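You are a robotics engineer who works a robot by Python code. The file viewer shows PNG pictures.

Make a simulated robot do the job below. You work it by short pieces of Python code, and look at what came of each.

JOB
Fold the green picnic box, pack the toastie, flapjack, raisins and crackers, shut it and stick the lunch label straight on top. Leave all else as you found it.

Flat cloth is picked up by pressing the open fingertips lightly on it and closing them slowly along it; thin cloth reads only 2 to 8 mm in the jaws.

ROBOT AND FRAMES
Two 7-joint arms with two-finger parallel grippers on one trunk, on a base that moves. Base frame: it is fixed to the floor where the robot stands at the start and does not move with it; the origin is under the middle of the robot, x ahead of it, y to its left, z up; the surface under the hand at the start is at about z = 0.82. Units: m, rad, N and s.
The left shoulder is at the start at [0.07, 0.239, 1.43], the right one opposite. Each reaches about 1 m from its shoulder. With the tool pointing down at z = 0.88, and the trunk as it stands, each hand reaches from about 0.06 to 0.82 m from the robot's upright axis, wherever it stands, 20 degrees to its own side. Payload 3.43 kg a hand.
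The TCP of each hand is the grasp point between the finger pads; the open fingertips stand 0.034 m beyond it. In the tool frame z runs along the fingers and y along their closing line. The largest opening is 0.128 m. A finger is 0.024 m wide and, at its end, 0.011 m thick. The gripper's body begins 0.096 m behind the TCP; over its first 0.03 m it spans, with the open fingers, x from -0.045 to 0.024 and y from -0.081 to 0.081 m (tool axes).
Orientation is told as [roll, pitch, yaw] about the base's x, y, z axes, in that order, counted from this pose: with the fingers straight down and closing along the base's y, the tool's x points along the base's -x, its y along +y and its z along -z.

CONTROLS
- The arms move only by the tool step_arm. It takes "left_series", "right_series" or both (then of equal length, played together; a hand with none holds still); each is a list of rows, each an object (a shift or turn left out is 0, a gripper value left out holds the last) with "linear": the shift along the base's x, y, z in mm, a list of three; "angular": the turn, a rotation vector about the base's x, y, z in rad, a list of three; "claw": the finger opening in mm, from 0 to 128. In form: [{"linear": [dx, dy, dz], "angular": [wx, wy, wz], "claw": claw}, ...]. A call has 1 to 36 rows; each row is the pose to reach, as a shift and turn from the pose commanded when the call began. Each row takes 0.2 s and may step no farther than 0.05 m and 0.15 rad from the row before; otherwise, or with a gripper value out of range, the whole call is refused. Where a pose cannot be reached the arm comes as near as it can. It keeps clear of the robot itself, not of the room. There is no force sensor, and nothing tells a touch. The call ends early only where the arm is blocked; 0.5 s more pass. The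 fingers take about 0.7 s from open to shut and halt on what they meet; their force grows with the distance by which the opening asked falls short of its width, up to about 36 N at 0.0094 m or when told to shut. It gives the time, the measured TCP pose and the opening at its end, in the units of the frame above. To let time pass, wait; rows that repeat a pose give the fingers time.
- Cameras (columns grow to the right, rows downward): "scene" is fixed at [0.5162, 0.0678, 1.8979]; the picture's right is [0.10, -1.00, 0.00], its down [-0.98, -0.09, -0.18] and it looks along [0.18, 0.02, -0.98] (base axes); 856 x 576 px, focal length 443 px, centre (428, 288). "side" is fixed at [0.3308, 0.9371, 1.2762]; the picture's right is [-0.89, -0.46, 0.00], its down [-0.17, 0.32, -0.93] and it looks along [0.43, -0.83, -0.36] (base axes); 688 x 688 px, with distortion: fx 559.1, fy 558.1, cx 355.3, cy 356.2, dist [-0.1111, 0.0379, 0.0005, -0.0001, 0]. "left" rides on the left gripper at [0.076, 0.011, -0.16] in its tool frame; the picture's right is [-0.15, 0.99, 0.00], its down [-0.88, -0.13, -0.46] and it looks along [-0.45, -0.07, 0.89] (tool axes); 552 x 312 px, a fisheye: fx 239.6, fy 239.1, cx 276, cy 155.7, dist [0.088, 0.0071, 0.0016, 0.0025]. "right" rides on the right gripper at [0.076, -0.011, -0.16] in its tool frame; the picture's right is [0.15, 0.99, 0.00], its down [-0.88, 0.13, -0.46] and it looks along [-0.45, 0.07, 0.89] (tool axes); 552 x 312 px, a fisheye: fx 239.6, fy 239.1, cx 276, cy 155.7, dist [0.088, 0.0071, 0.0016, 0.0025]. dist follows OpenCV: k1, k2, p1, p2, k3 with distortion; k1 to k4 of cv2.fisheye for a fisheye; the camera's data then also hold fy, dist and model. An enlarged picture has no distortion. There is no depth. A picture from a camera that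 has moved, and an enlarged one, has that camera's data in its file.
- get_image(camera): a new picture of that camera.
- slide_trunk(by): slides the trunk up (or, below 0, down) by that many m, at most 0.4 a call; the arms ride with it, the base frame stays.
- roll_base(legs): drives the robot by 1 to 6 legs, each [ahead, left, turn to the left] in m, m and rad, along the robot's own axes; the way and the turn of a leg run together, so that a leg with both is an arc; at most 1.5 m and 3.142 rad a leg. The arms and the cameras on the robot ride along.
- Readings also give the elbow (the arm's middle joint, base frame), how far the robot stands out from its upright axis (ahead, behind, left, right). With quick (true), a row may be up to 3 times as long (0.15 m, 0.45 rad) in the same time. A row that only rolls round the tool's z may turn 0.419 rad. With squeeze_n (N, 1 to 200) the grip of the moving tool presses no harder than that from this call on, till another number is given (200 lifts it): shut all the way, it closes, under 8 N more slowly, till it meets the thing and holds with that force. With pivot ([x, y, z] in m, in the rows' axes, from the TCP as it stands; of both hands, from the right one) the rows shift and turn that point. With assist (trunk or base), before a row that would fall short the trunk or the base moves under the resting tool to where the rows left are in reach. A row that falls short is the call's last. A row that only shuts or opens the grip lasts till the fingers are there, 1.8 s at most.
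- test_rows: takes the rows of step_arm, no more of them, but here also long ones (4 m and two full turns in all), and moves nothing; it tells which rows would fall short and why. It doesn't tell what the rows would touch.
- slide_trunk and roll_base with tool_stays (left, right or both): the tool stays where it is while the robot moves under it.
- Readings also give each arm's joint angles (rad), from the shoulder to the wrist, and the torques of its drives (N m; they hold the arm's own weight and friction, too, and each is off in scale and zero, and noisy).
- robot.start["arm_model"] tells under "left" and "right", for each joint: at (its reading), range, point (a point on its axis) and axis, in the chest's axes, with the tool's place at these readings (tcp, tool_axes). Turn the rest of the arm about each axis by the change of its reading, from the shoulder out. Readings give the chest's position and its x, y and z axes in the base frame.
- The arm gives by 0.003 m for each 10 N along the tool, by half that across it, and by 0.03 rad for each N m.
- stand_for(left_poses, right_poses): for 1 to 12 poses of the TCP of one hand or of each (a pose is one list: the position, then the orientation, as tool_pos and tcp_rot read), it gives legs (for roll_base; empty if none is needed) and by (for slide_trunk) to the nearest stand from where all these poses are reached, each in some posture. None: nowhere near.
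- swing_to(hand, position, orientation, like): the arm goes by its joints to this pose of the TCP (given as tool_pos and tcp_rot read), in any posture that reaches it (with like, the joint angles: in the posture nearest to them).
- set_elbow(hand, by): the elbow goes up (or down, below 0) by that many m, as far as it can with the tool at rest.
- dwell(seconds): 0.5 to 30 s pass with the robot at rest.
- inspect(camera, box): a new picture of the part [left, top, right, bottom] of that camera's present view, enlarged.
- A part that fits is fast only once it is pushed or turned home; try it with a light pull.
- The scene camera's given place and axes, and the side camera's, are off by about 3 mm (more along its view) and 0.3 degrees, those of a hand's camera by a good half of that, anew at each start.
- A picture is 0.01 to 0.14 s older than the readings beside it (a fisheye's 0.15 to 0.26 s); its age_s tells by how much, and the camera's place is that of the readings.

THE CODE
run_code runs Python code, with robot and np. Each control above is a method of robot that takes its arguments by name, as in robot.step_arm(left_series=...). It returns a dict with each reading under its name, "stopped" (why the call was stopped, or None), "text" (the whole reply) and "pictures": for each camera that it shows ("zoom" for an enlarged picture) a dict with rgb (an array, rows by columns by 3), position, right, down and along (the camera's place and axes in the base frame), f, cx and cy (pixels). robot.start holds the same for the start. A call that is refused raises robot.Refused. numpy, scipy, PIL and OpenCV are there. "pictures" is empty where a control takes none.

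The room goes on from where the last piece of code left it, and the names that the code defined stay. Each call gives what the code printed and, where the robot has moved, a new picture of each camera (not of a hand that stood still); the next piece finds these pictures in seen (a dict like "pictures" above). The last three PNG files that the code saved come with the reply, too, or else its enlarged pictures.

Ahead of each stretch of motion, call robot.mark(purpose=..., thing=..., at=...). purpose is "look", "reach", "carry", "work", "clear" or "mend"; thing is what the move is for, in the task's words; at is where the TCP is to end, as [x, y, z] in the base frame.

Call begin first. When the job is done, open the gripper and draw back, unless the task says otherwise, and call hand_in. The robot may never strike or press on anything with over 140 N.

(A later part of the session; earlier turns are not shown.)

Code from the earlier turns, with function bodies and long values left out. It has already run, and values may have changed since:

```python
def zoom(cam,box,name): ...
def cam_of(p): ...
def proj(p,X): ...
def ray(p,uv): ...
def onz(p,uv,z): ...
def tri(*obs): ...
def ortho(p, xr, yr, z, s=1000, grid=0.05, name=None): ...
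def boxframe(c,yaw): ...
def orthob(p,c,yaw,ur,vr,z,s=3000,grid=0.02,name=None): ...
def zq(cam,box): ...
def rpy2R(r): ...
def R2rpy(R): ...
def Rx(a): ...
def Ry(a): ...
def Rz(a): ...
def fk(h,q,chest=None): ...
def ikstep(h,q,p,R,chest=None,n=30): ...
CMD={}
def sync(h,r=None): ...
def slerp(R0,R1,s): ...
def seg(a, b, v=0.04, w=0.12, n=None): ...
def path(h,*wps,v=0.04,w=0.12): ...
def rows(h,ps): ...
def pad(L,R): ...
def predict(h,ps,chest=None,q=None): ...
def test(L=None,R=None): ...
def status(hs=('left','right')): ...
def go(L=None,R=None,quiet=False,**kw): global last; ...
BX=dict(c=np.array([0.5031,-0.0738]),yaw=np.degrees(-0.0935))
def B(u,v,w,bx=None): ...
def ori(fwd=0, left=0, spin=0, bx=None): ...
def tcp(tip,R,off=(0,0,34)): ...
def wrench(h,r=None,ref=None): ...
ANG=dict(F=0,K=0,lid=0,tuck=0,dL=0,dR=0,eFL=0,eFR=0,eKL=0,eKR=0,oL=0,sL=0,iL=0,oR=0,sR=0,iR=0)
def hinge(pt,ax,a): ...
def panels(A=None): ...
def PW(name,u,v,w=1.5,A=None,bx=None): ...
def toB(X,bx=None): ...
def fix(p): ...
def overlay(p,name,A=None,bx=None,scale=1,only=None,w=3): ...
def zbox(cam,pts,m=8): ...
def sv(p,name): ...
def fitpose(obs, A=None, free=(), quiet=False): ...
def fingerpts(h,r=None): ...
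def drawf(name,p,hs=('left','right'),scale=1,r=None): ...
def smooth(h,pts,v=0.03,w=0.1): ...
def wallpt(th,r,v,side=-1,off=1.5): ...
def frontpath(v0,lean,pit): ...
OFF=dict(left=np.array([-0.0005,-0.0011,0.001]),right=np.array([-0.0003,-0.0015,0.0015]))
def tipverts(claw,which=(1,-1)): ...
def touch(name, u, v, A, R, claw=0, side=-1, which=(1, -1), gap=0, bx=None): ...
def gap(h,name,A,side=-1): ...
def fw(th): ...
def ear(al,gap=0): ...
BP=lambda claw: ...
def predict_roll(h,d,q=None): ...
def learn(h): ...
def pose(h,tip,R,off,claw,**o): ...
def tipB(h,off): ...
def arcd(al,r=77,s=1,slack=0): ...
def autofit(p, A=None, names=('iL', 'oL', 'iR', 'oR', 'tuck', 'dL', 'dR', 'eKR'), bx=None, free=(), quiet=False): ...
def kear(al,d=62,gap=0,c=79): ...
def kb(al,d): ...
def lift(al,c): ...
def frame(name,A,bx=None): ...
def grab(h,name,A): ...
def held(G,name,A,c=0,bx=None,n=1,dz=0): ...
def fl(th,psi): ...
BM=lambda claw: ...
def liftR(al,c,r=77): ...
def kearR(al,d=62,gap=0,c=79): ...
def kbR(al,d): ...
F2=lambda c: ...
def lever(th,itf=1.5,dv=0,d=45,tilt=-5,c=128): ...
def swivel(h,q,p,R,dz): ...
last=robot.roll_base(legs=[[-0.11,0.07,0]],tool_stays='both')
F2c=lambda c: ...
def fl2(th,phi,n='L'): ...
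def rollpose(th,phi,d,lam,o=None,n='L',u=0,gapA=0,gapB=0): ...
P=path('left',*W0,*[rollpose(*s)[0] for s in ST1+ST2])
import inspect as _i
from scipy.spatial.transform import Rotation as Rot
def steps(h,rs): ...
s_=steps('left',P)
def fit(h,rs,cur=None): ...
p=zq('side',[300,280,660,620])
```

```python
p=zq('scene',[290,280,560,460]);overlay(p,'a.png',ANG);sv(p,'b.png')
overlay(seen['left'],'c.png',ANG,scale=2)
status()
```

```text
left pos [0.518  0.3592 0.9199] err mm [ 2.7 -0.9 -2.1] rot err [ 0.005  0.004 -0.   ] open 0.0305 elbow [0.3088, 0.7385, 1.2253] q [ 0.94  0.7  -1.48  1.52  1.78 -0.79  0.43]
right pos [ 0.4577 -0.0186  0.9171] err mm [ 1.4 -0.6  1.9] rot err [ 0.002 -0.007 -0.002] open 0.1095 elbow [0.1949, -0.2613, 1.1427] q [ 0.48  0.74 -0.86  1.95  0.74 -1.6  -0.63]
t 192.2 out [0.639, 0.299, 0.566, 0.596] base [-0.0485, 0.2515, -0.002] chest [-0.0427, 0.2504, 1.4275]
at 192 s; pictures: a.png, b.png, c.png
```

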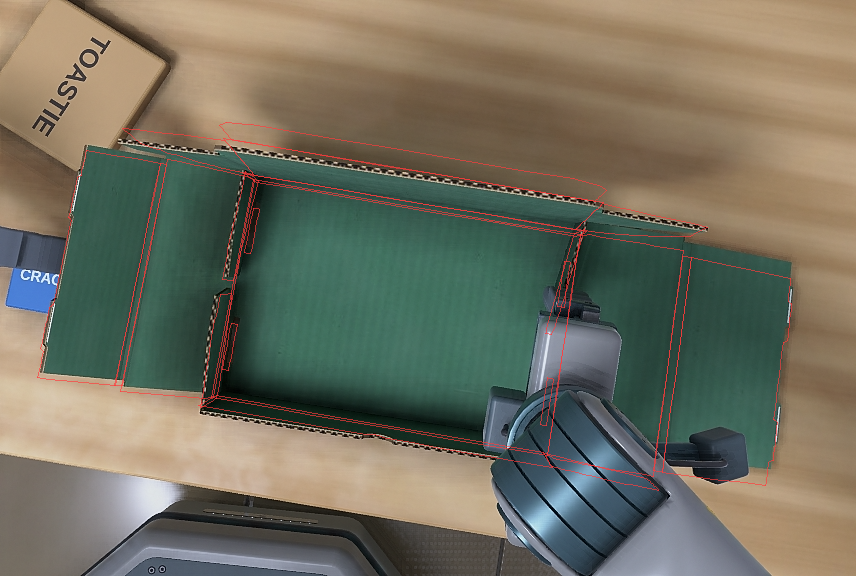

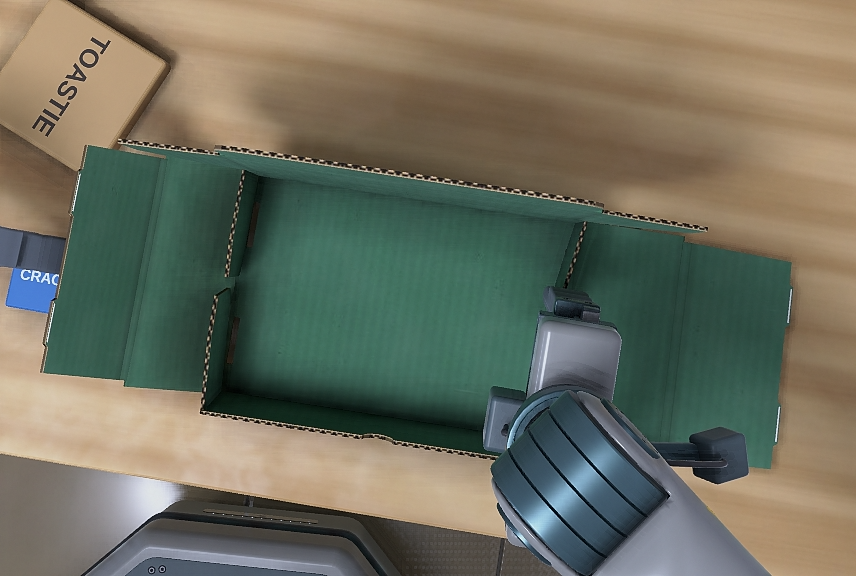

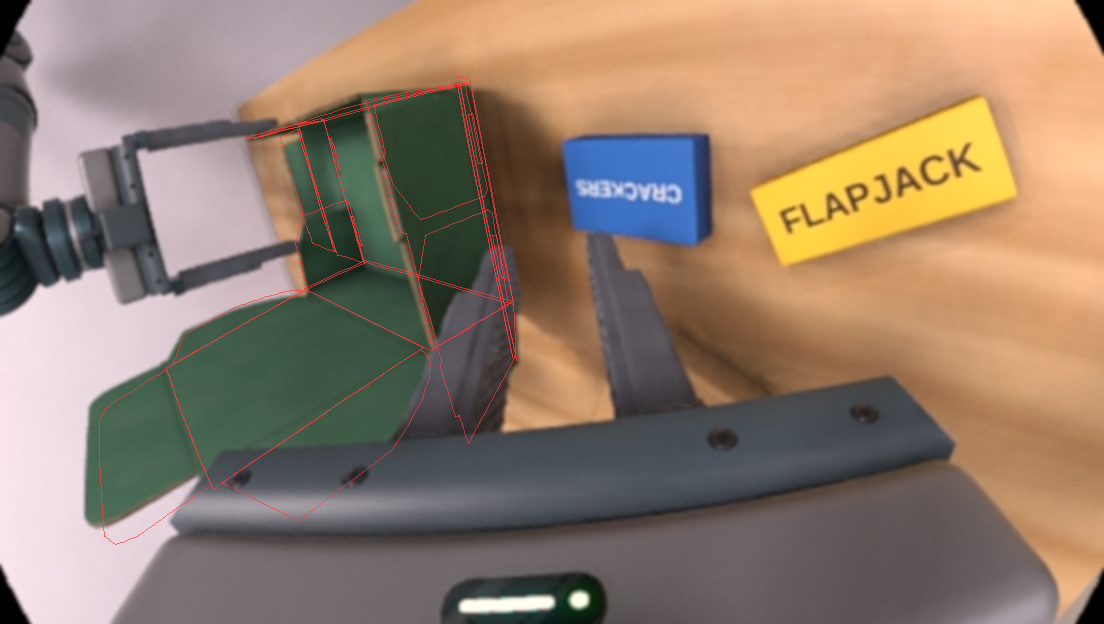

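```python
print(BX)
T,G=panels(ANG)
for k in G: print(k,G[k])
```

```text
{'c': array([0.4969, 0.0922]), 'yaw': np.float64(-4.040028380348333)}
base [(81.7, 126), (81.7, -126), (-81.7, -126), (-81.7, 126)]
F [(-81.7, 123.2), (-160, 123.2), (-160, 10), (-149, 0), (-160, -10), (-160, -123.2), (-81.7, -123.2)]
K [(81.7, 123.2), (160, 123.2), (160, -123.2), (81.7, -123.2)]
lid [(160, 115), (319.5, 115), (319.5, -115), (160, -115)]
tuck [(319.5, 110), (370, 110), (385, 104), (391.5, 89), (391.5, -89), (385, -104), (370, -110), (319.5, -110)]
dL [(163, 115), (165, 126), (170, 137), (180, 149), (194, 162), (212, 174), (230, 183.3), (289, 183.3), (313, 115)]
eFL [(-85, 123.2), (-85, 196.5), (-89, 200.2), (-142, 200.2), (-154, 175), (-157.7, 123.2)]
eKL [(85, 123.2), (85, 196.5), (89, 200.2), (142, 200.2), (154, 175), (157.7, 123.2)]
oL [(81, 126), (83, 133), (83, 204.7), (-83, 204.7), (-83, 133), (-81, 126)]
sL [(79, 204.7), (79, 211.2), (-79, 211.2), (-79, 204.7)]
iL [(79, 211.2), (76, 287.3), (59, 287.3), (57, 290.3), (30, 290.3), (28, 287.3), (-28, 287.3), (-30, 290.3), (-57, 290.3), (-59, 287.3), (-76, 287.3), (-79, 211.2)]
slotL1 [(26.5, 117.3), (60.5, 117.3), (60.5, 122), (26.5, 122)]
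slotL-1 [(-26.5, 117.3), (-60.5, 117.3), (-60.5, 122), (-26.5, 122)]
dR [(163, -115), (165, -126), (170, -137), (180, -149), (194, -162), (212, -174), (230, -183.3), (289, -183.3), (313, -115)]
eFR [(-85, -123.2), (-85, -196.5), (-89, -200.2), (-142, -200.2), (-154, -175), (-157.7, -123.2)]
eKR [(85, -123.2), (85, -196.5), (89, -200.2), (142, -200.2), (154, -175), (157.7, -123.2)]
oR [(81, -126), (83, -133), (83, -204.7), (-83, -204.7), (-83, -133), (-81, -126)]
sR [(79, -204.7), (79, -211.2), (-79, -211.2), (-79, -204.7)]
iR [(79, -211.2), (76, -287.3), (59, -287.3), (57, -290.3), (30, -290.3), (28, -287.3), (-28, -287.3), (-30, -290.3), (-57, -290.3), (-59, -287.3), (-76, -287.3), (-79, -211.2)]
slotR1 [(26.5, -117.3), (60.5, -117.3), (60.5, -122), (26.5, -122)]
slotR-1 [(-26.5, -117.3), (-60.5, -117.3), (-60.5, -122), (-26.5, -122)]
at 192 s; pictures: none, as the robot has not moved
```

```python
p1=zq('scene',[295,310,430,420]);sv(p1,'a.png')
print(p1['rgb'].shape)
obs=[(p,'iR',76,-287.3,3,792,262),(p,'iR',-76,-287.3,3,770,467),(p,'oR',83,-204.7,3,685,237),(p,'iL',76,287.3,1.5,87,145),(p,'iL',-76,287.3,1.5,42,372),(p,'oL',-83,204.7,1.5,124,386)]
bx,a=fitpose(obs,free=('oL','iL'))
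overlay(p1,'b.png',a,bx)
overlay(p,'c.png',a,bx)
```

```text
(576, 856, 3)
{'c': array([0.5044, 0.091 ]), 'yaw': np.float64(-3.0431670736970657)} {'oL': np.float64(43.2), 'iL': np.float64(10.5)} res [0.3 1.3 0.9 0.3 0.5 0.4]
at 192 s; pictures: a.png, b.png, c.png
```

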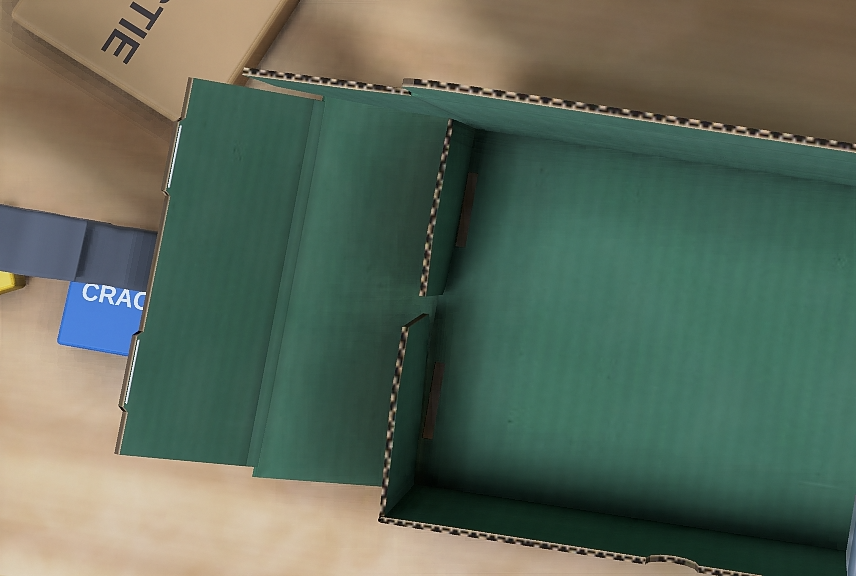

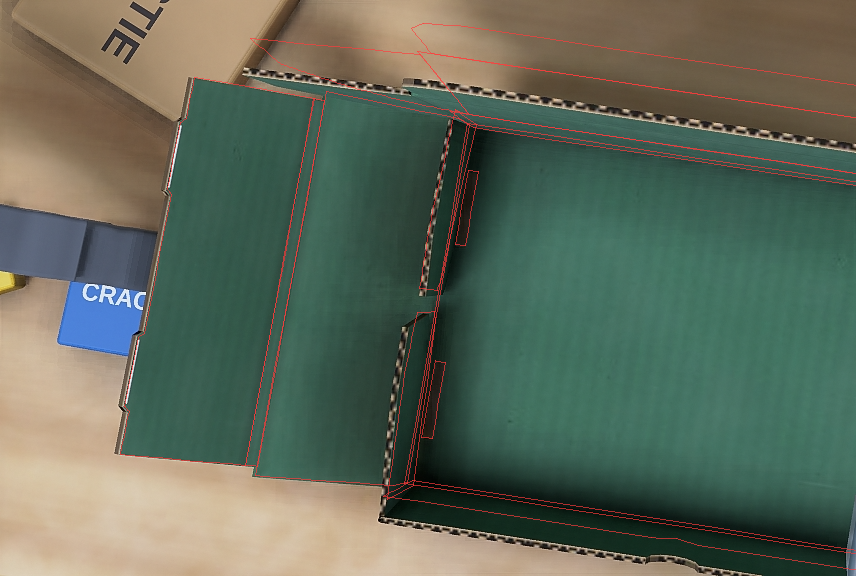

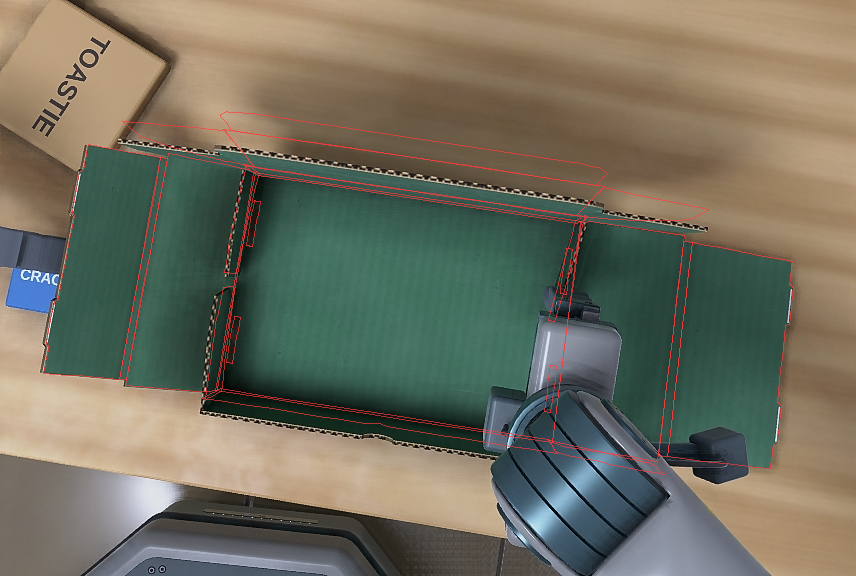

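```python
pl=zq('left',[100,20,290,200]);pr=robot.get_image(camera='right')['pictures']['right']
a.update(F=84,K=91,lid=1)
overlay(pl,'a.png',a,bx,scale=2);overlay(pr,'b.png',a,bx,scale=2)
ps=zq('side',[420,420,560,520]);overlay(ps,'c.png',a,bx)
print(pl['rgb'].shape,ps['rgb'].shape)
```

```text
(552, 552, 3) (688, 688, 3)
at 192 s; pictures: a.png, b.png, c.png
```

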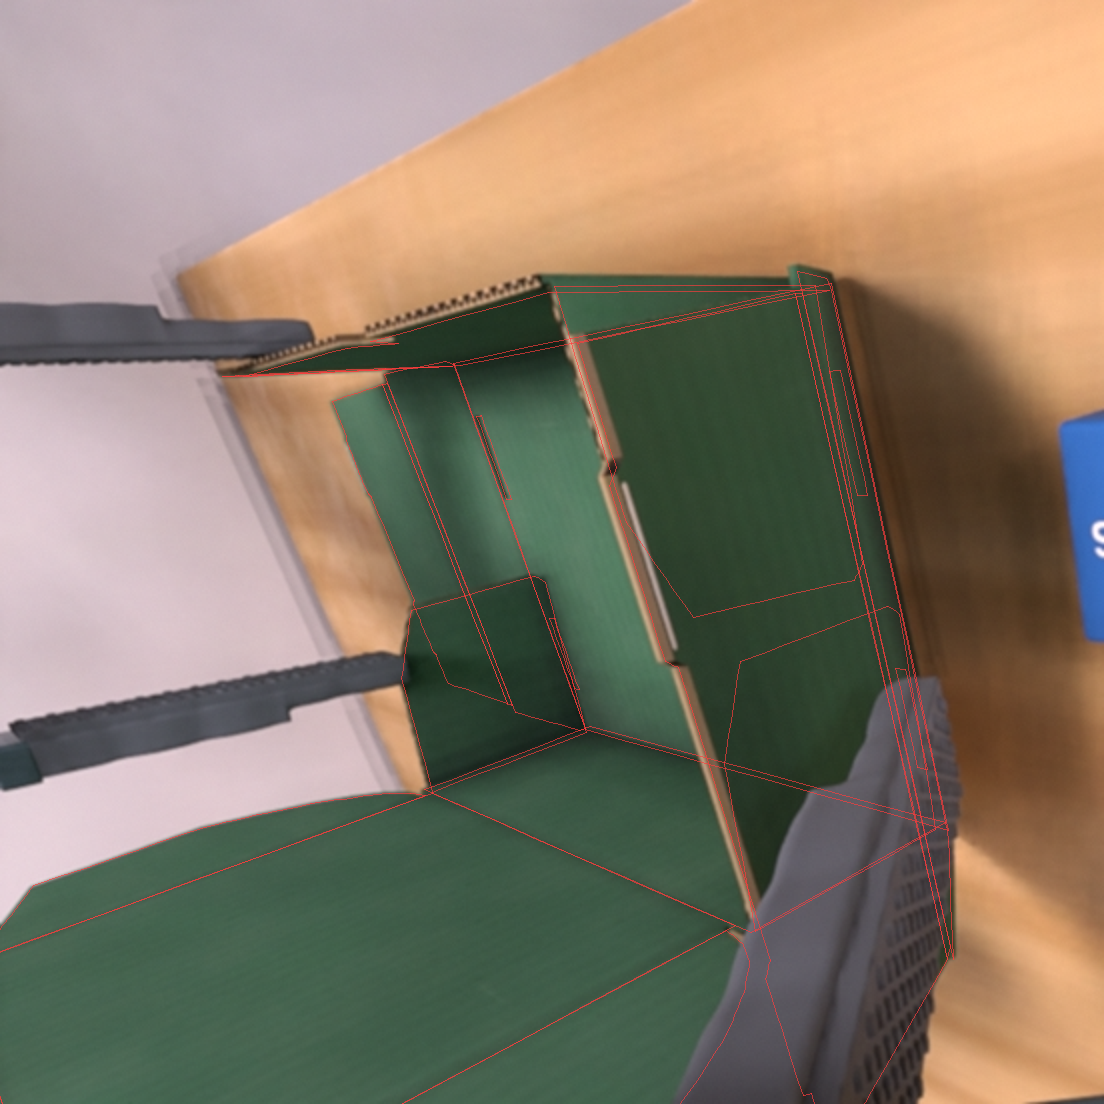

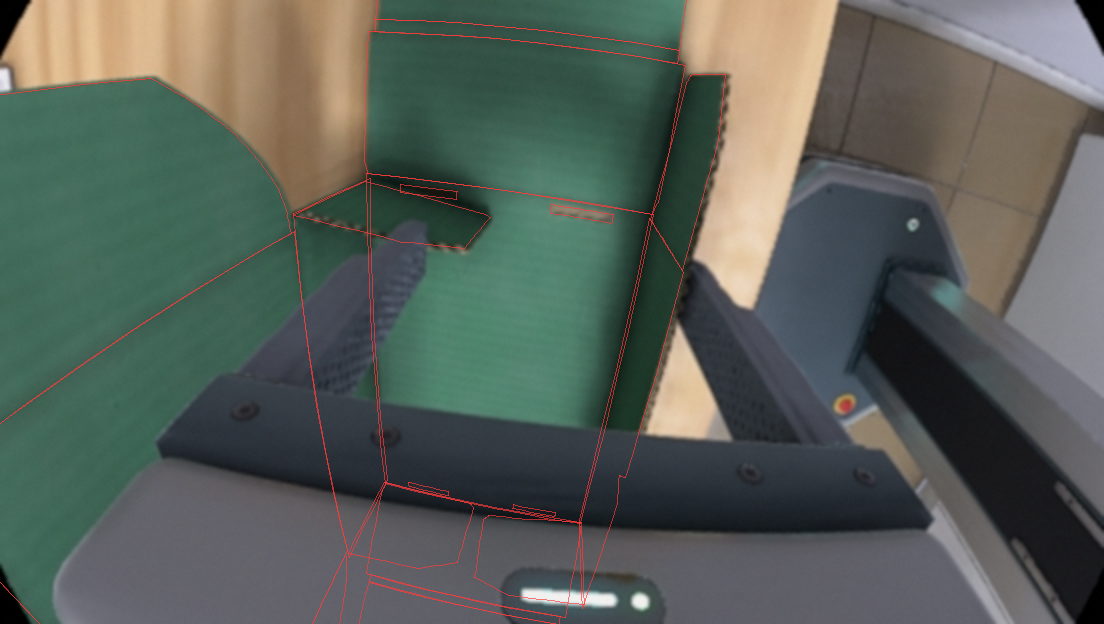

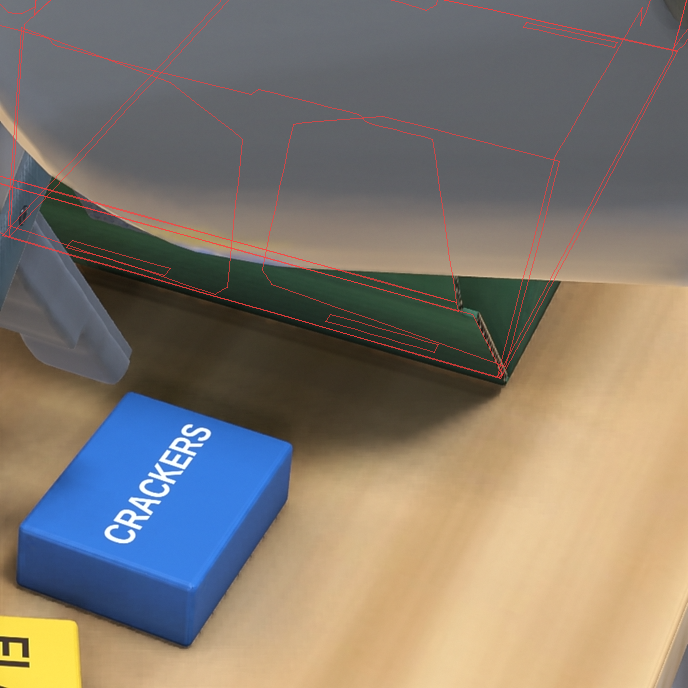

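```python
BX0=dict(BX);OFF0=OFF['left'].copy();print(OFF)
BX.update(bx);ANG.update(F=83.5,K=91,lid=1,oL=43.2,iL=10.5)
learn('left');print(OFF)
def remap(rs,bx0,off0,h):
    return [[B(*toB(r_[0]+off0,bx0))-OFF[h],Rz(BX['yaw']-bx0['yaw'])@r_[1],r_[2]] for r_ in rs]
P2=remap(P[10:],BX0,OFF0,'left')
print('right +y pad tip',tipB('right',BP(109.5)),' -y',tipB('right',BM(109.5)))
print('left gap',gap('left','iL',ANG))
for r_ in P2:
    R_=r_[1];c=r_[2]
    print(np.round(toB(r_[0]+OFF['left']+R_@np.array(BM(c))/1000),1),np.round(toB(r_[0]+OFF['left']+R_@np.array(BP(c))/1000),1),c)
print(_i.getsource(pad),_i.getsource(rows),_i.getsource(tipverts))
```

```text
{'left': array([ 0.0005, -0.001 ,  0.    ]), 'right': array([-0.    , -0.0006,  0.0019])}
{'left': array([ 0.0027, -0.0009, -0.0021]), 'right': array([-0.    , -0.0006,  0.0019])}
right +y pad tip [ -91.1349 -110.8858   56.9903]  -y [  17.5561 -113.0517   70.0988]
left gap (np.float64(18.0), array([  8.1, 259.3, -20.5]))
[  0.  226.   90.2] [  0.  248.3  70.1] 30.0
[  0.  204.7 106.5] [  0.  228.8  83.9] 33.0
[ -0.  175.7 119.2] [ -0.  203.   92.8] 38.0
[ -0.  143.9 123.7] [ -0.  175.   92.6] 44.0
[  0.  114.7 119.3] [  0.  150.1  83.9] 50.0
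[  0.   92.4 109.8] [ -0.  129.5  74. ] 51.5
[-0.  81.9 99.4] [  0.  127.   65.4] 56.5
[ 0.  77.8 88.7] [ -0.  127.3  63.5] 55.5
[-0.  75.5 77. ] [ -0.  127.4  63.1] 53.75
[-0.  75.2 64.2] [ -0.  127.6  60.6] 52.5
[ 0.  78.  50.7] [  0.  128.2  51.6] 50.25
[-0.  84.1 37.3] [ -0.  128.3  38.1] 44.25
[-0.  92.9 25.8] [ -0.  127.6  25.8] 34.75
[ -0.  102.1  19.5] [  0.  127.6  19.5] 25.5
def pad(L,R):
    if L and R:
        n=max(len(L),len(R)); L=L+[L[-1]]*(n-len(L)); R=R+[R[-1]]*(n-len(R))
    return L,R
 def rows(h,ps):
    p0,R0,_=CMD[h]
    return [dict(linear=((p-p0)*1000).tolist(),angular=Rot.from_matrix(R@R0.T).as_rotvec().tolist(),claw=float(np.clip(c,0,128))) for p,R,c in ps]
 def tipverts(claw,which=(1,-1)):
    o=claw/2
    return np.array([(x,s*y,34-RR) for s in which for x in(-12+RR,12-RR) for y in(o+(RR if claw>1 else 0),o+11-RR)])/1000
at 192 s; pictures: none, as the robot has not moved
```

```python
du=B(3.2,0,0)-B(0,0,0)
Rr=path('right',(CMD['right'][0]+du+[0,0,-0.0007],None,103,dict(n=2)))
L=fit('left',P2[:6])
robot.mark(purpose='work',thing='left side wall of the green picnic box',at=[float(x) for x in L[-1][0]+OFF['left']])
ref0=last
ok=go(L=L,R=Rr)
A=dict(ANG,F=89,**fl2(88,40))
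p=zq('scene',[290,280,560,460]);overlay(p,'a.png',A)
pl=zq('left',[140,0,400,230]);overlay(pl,'b.png',A,scale=2)
```

```text
left pos [0.5103 0.2252 0.9382] err mm [ 1.4 -1.1 -0.1] rot err [ 0.001 -0.     0.002] open 0.0522 elbow [0.3521, 0.6652, 1.215] q [ 0.99  0.5  -1.56  1.55  1.61 -0.68  0.74]
right pos [ 0.4611 -0.0178  0.9184] err mm [1.6 0.4 3.9] rot err [-0.002 -0.012 -0.001] open 0.1035 elbow [0.1928, -0.2574, 1.1423] q [ 0.48  0.74 -0.86  1.94  0.73 -1.6  -0.63]
t 194.2 out [0.628, 0.299, 0.487, 0.595] base [-0.0485, 0.2515, -0.002] chest [-0.0432, 0.2501, 1.4279]
at 194 s; pictures: scene, right, left, side, a.png, b.png
```

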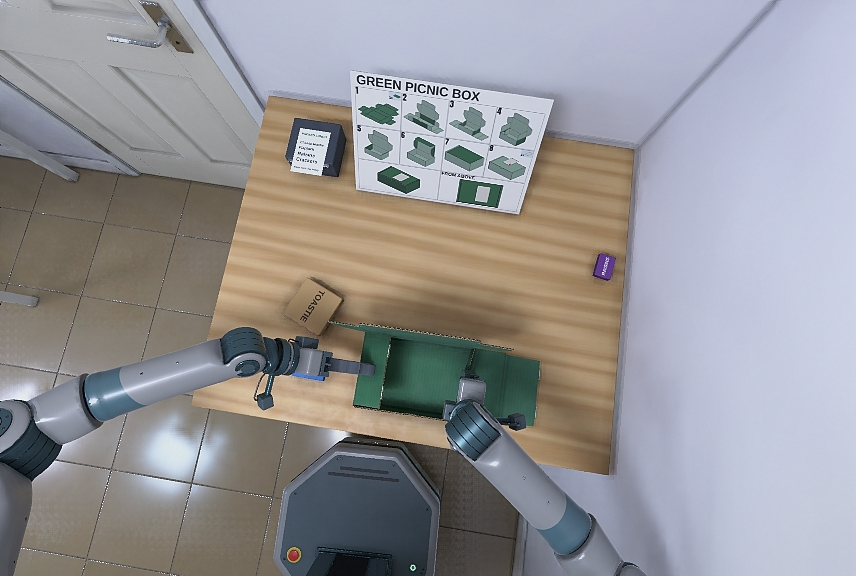

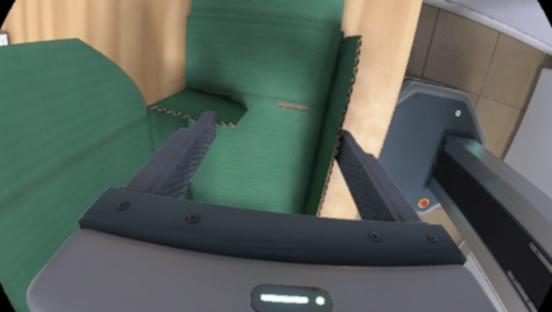

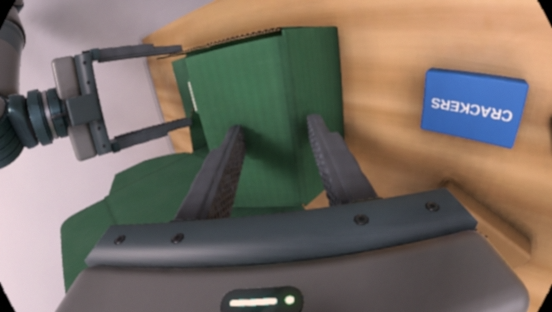

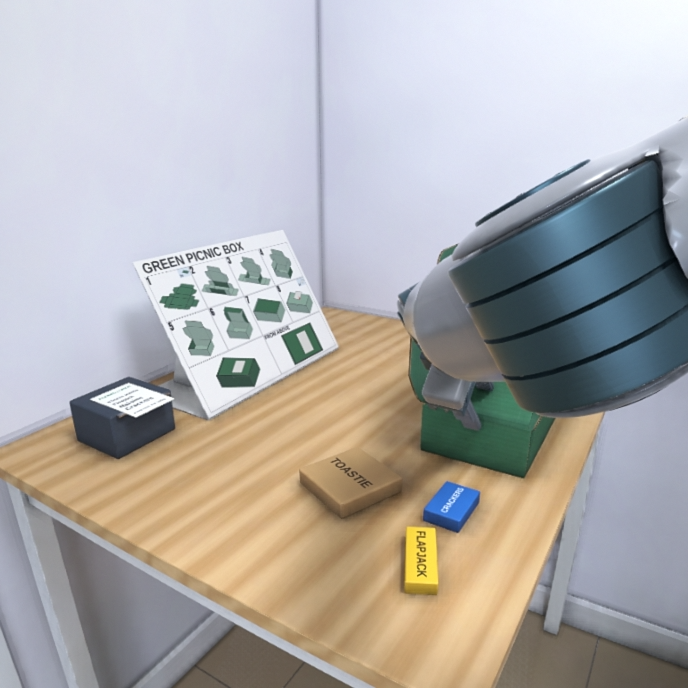

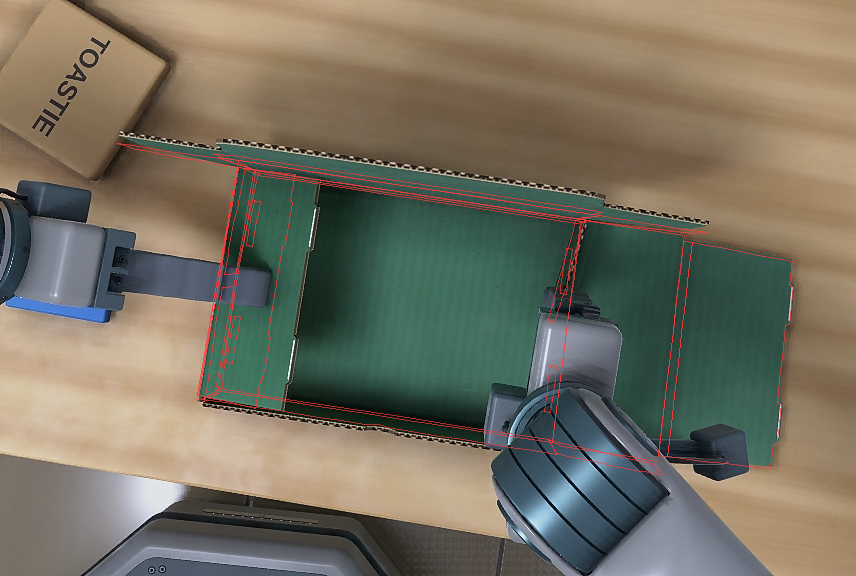

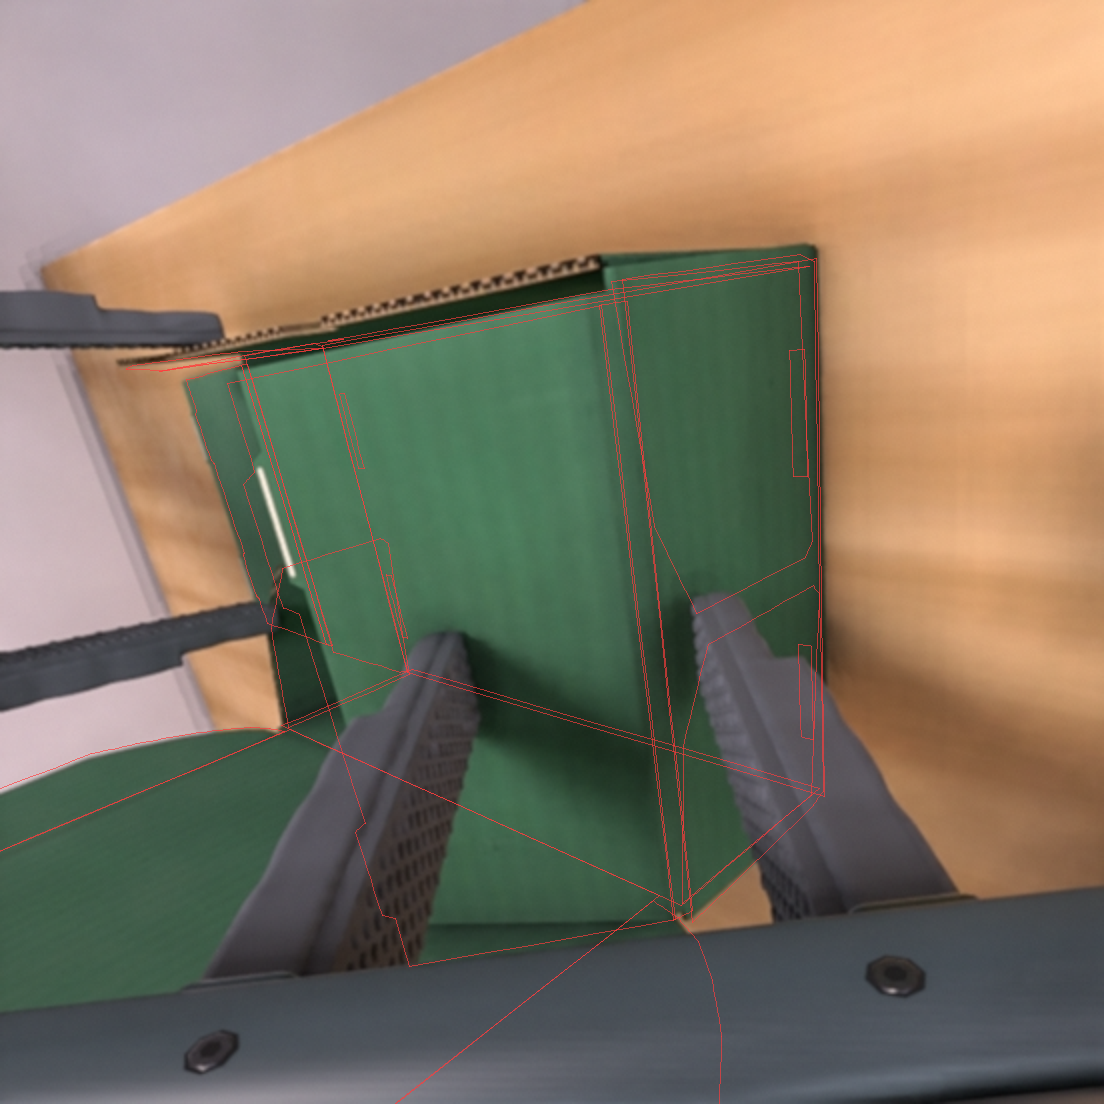

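```python
obs=[(pl,'iL',-76,287.3,0,238/2,368/2),(pl,'iL',-79,211.2,0,594/2,300/2),(pl,'iR',-76,-287.3,3,184/2,381/2),(pl,'F',-160,123.2,1.5,600/2,261/2),(pl,'oL',-83,133,0,810/2,246/2),
     (p,'iL',76,287.3,1.5,319,182),(p,'iL',-76,287.3,1.5,286,410),(p,'iR',76,-287.3,3,793,260),(p,'iR',-76,-287.3,3,771,466),(p,'F',-160,123.2,1.5,203,404)]
bx,a=fitpose(obs,A=dict(ANG,**fl2(89,56)),free=('oL','iL','F'))
overlay(pl,'b.png',a,bx,scale=2)
p1=zq('scene',[320,310,430,420]);overlay(p1,'a.png',a,bx)
print(wrench('left',ref=ref0),wrench('right',ref=ref0))
```

```text
{'c': array([0.5039, 0.0907]), 'yaw': np.float64(-2.676091355884898)} {'oL': np.float64(89.8), 'iL': np.float64(24.9), 'F': np.float64(88.0)} res [1.9 1.5 1.2 1.2 0.8 1.  2.3 0.7 1.  1. ]
[ 0.646  -3.7217 -1.6532] [ 2.4931  1.5975 -2.7879]
at 194 s; pictures: b.png, a.png
```

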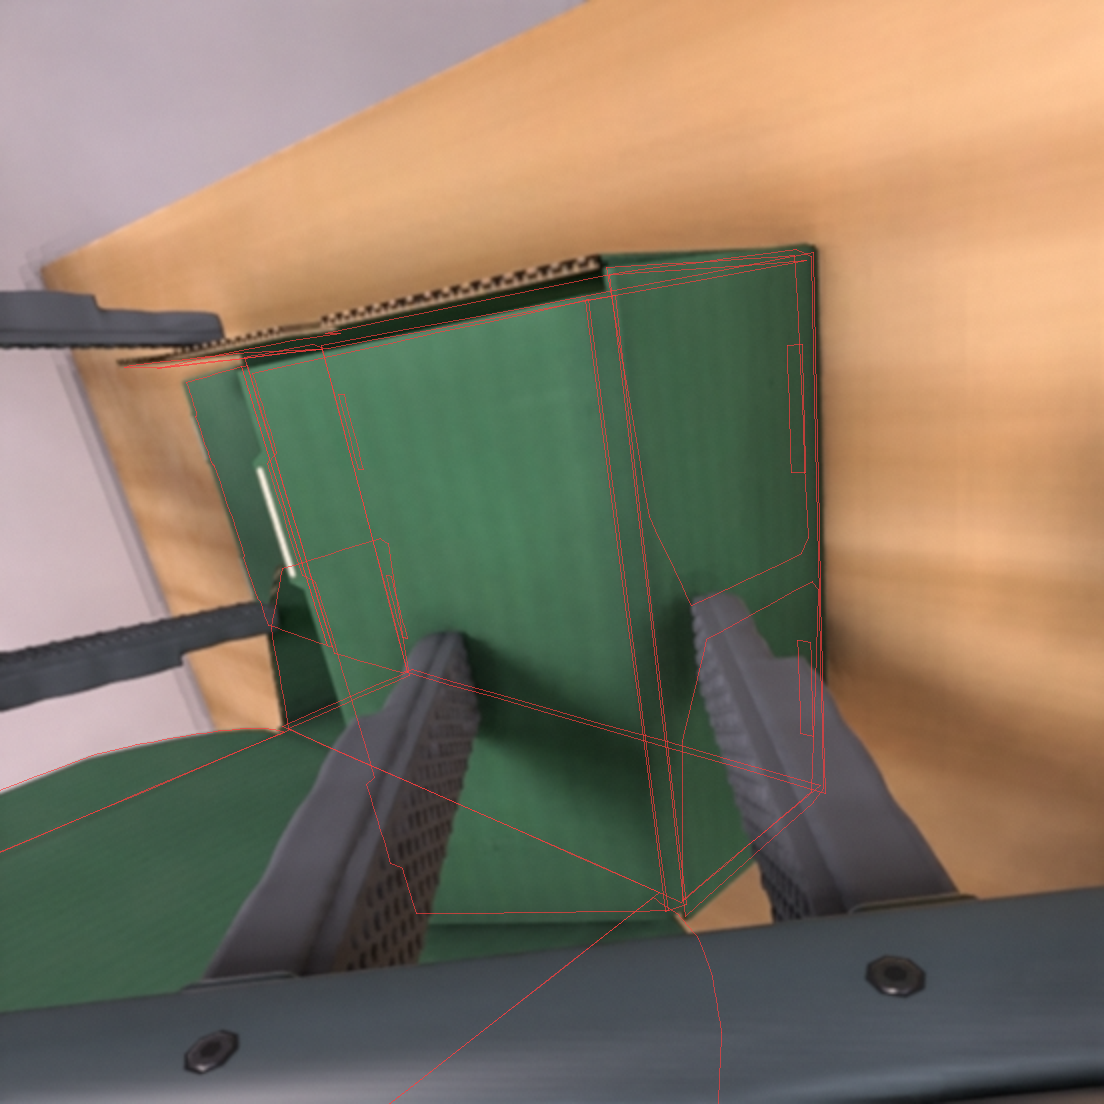

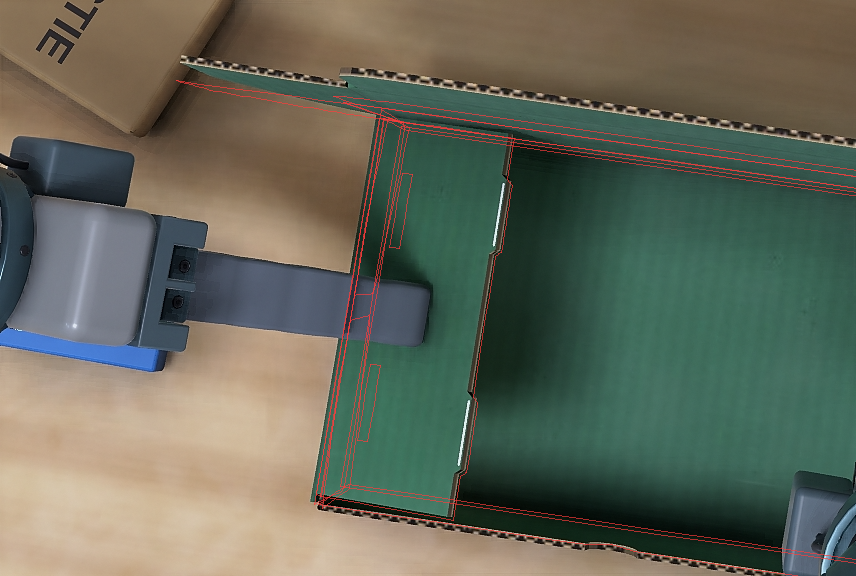

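```python
BX0=dict(BX);OFF0=OFF['left'].copy()
BX.update(c=np.array([0.5041,0.0909]),yaw=-2.85);ANG.update(F=88,K=89.7,lid=0)
learn('left')
P3=remap(P2[6:],BX0,OFF0,'left')
L=fit('left',P3[:5]);print(len(L))
robot.mark(purpose='work',thing='left inner wall of the green picnic box',at=[float(x) for x in L[-1][0]+OFF['left']])
ok=go(L=L)
A=dict(ANG,**fl2(90,128))
p=zq('scene',[320,310,430,420]);overlay(p,'a.png',A)
pl=zq('left',[140,0,400,230]);overlay(pl,'b.png',A,scale=2)
print(wrench('left',ref=ref0),wrench('right',ref=ref0))
c=last['left_opening']*1000;print(tipB('left',BM(c)),tipB('left',BP(c)))
```

```text
8
left pos [0.5098 0.1916 0.906 ] err mm [ 2.  -2.8  1. ] rot err [ 0.001 -0.001  0.002] open 0.0508 elbow [0.4212, 0.4888, 1.2719] q [ 1.22  0.08 -1.86  1.37  1.26 -1.22  1.36]
t 196.3 out [0.603, 0.299, 0.315, 0.597] base [-0.0485, 0.2515, -0.002] chest [-0.0448, 0.2487, 1.4304]
[ 5.9257 -7.7519 -4.2965] [ 2.3242  0.1318 -3.3716]
[ 0.7636 76.1095 51.7236] [  0.6742 126.9003  52.6887]
at 196 s; pictures: scene, left, side, a.png, b.png
```

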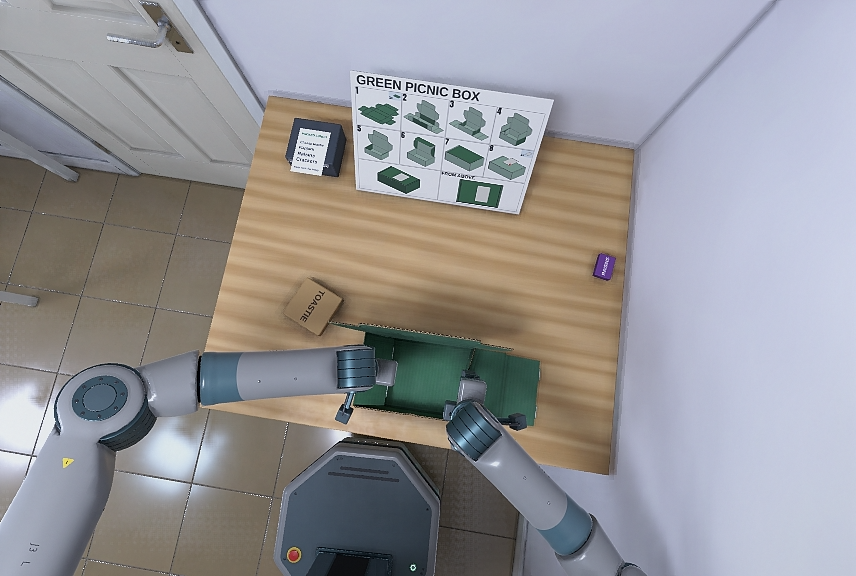

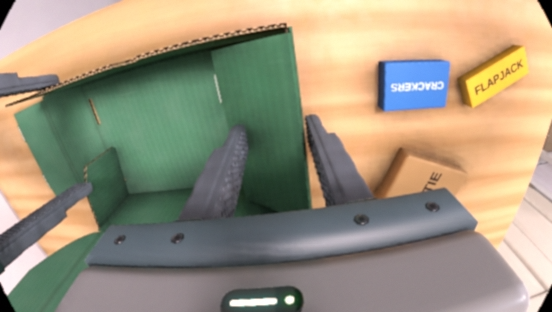

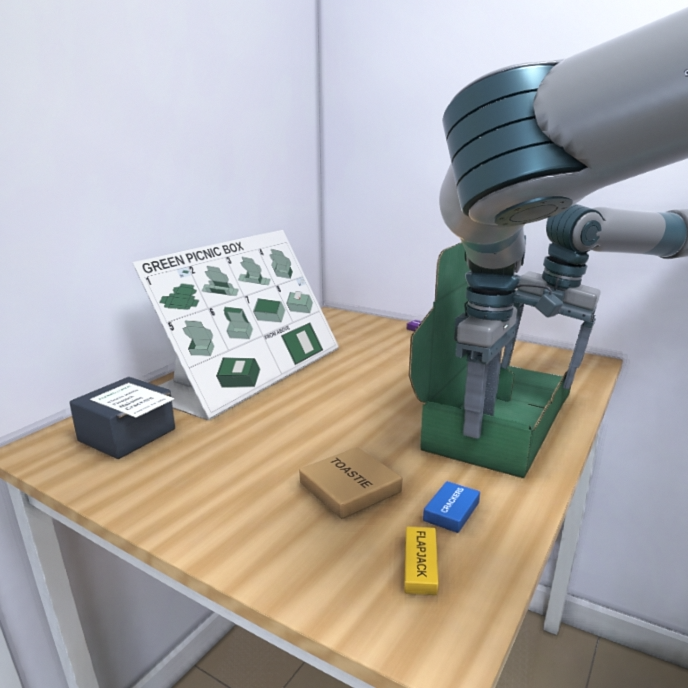

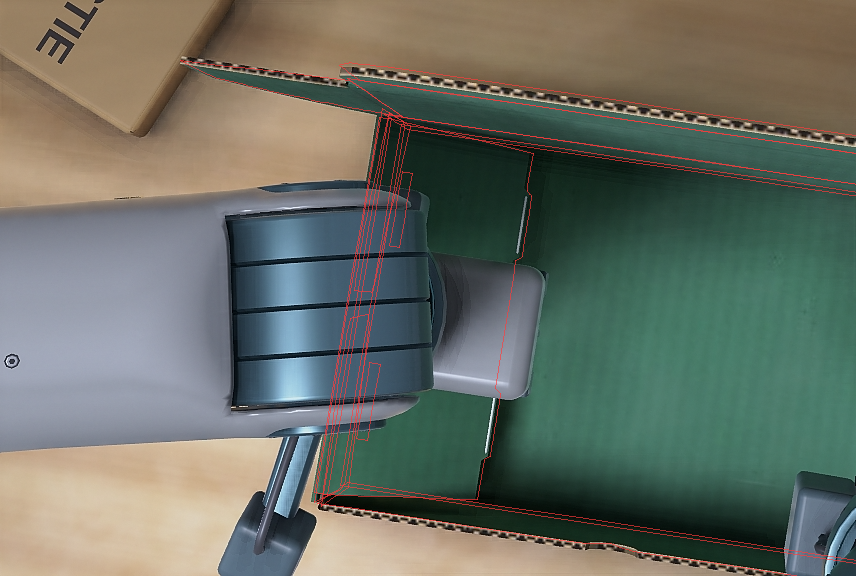

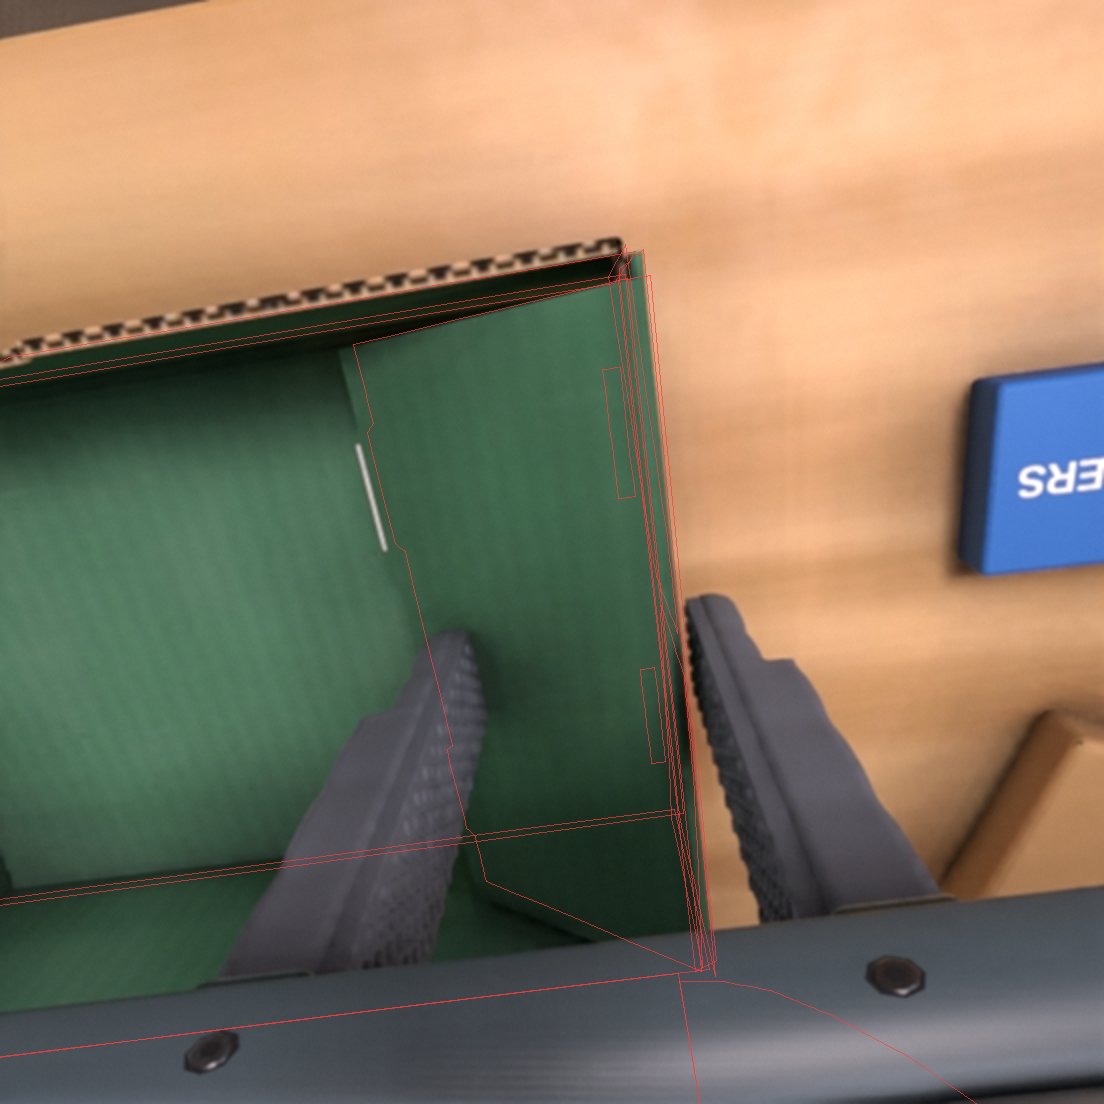

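```python
OFF0=OFF['left'].copy();learn('left');OFF['left'][2]=0.0;OFF['left'][1]+=0.0004
P4=remap(P3[5:],BX,OFF0,'left')
L=fit('left',P4);print(len(L))
robot.mark(purpose='work',thing='left inner wall of the green picnic box',at=[float(x) for x in L[-1][0]+OFF['left']])
ok=go(L=L)
A=dict(ANG,**fl2(90,165))
p=zq('scene',[320,310,430,420]);overlay(p,'a.png',A)
pl=zq('left',[190,0,350,160]);overlay(pl,'b.png',A,scale=2)
ps=zq('side',[400,360,560,500]);overlay(ps,'c.png',A)
print(wrench('left',ref=ref0),wrench('right',ref=ref0))
c=last['left_opening']*1000;print(tipB('left',BM(c)),tipB('left',BP(c)))
```

```text
3
left pos [0.5084 0.203  0.8758] err mm [ 0.6 -4.9  2.5] rot err [-0.008 -0.004  0.002] open 0.0257 elbow [0.4153, 0.4998, 1.2539] q [ 1.17  0.1  -1.87  1.34  1.23 -1.16  1.33]
t 197.4 out [0.603, 0.299, 0.327, 0.596] base [-0.0485, 0.2514, -0.004] chest [-0.0449, 0.2486, 1.4304]
[ 5.2648 -3.0628 -8.7584] [ 1.4258  0.8596 -2.9263]
[-1.1206 99.0538 22.1042] [ -1.1646 124.753   21.8986]
at 198 s; pictures: scene, left, side, a.png, b.png, c.png
```

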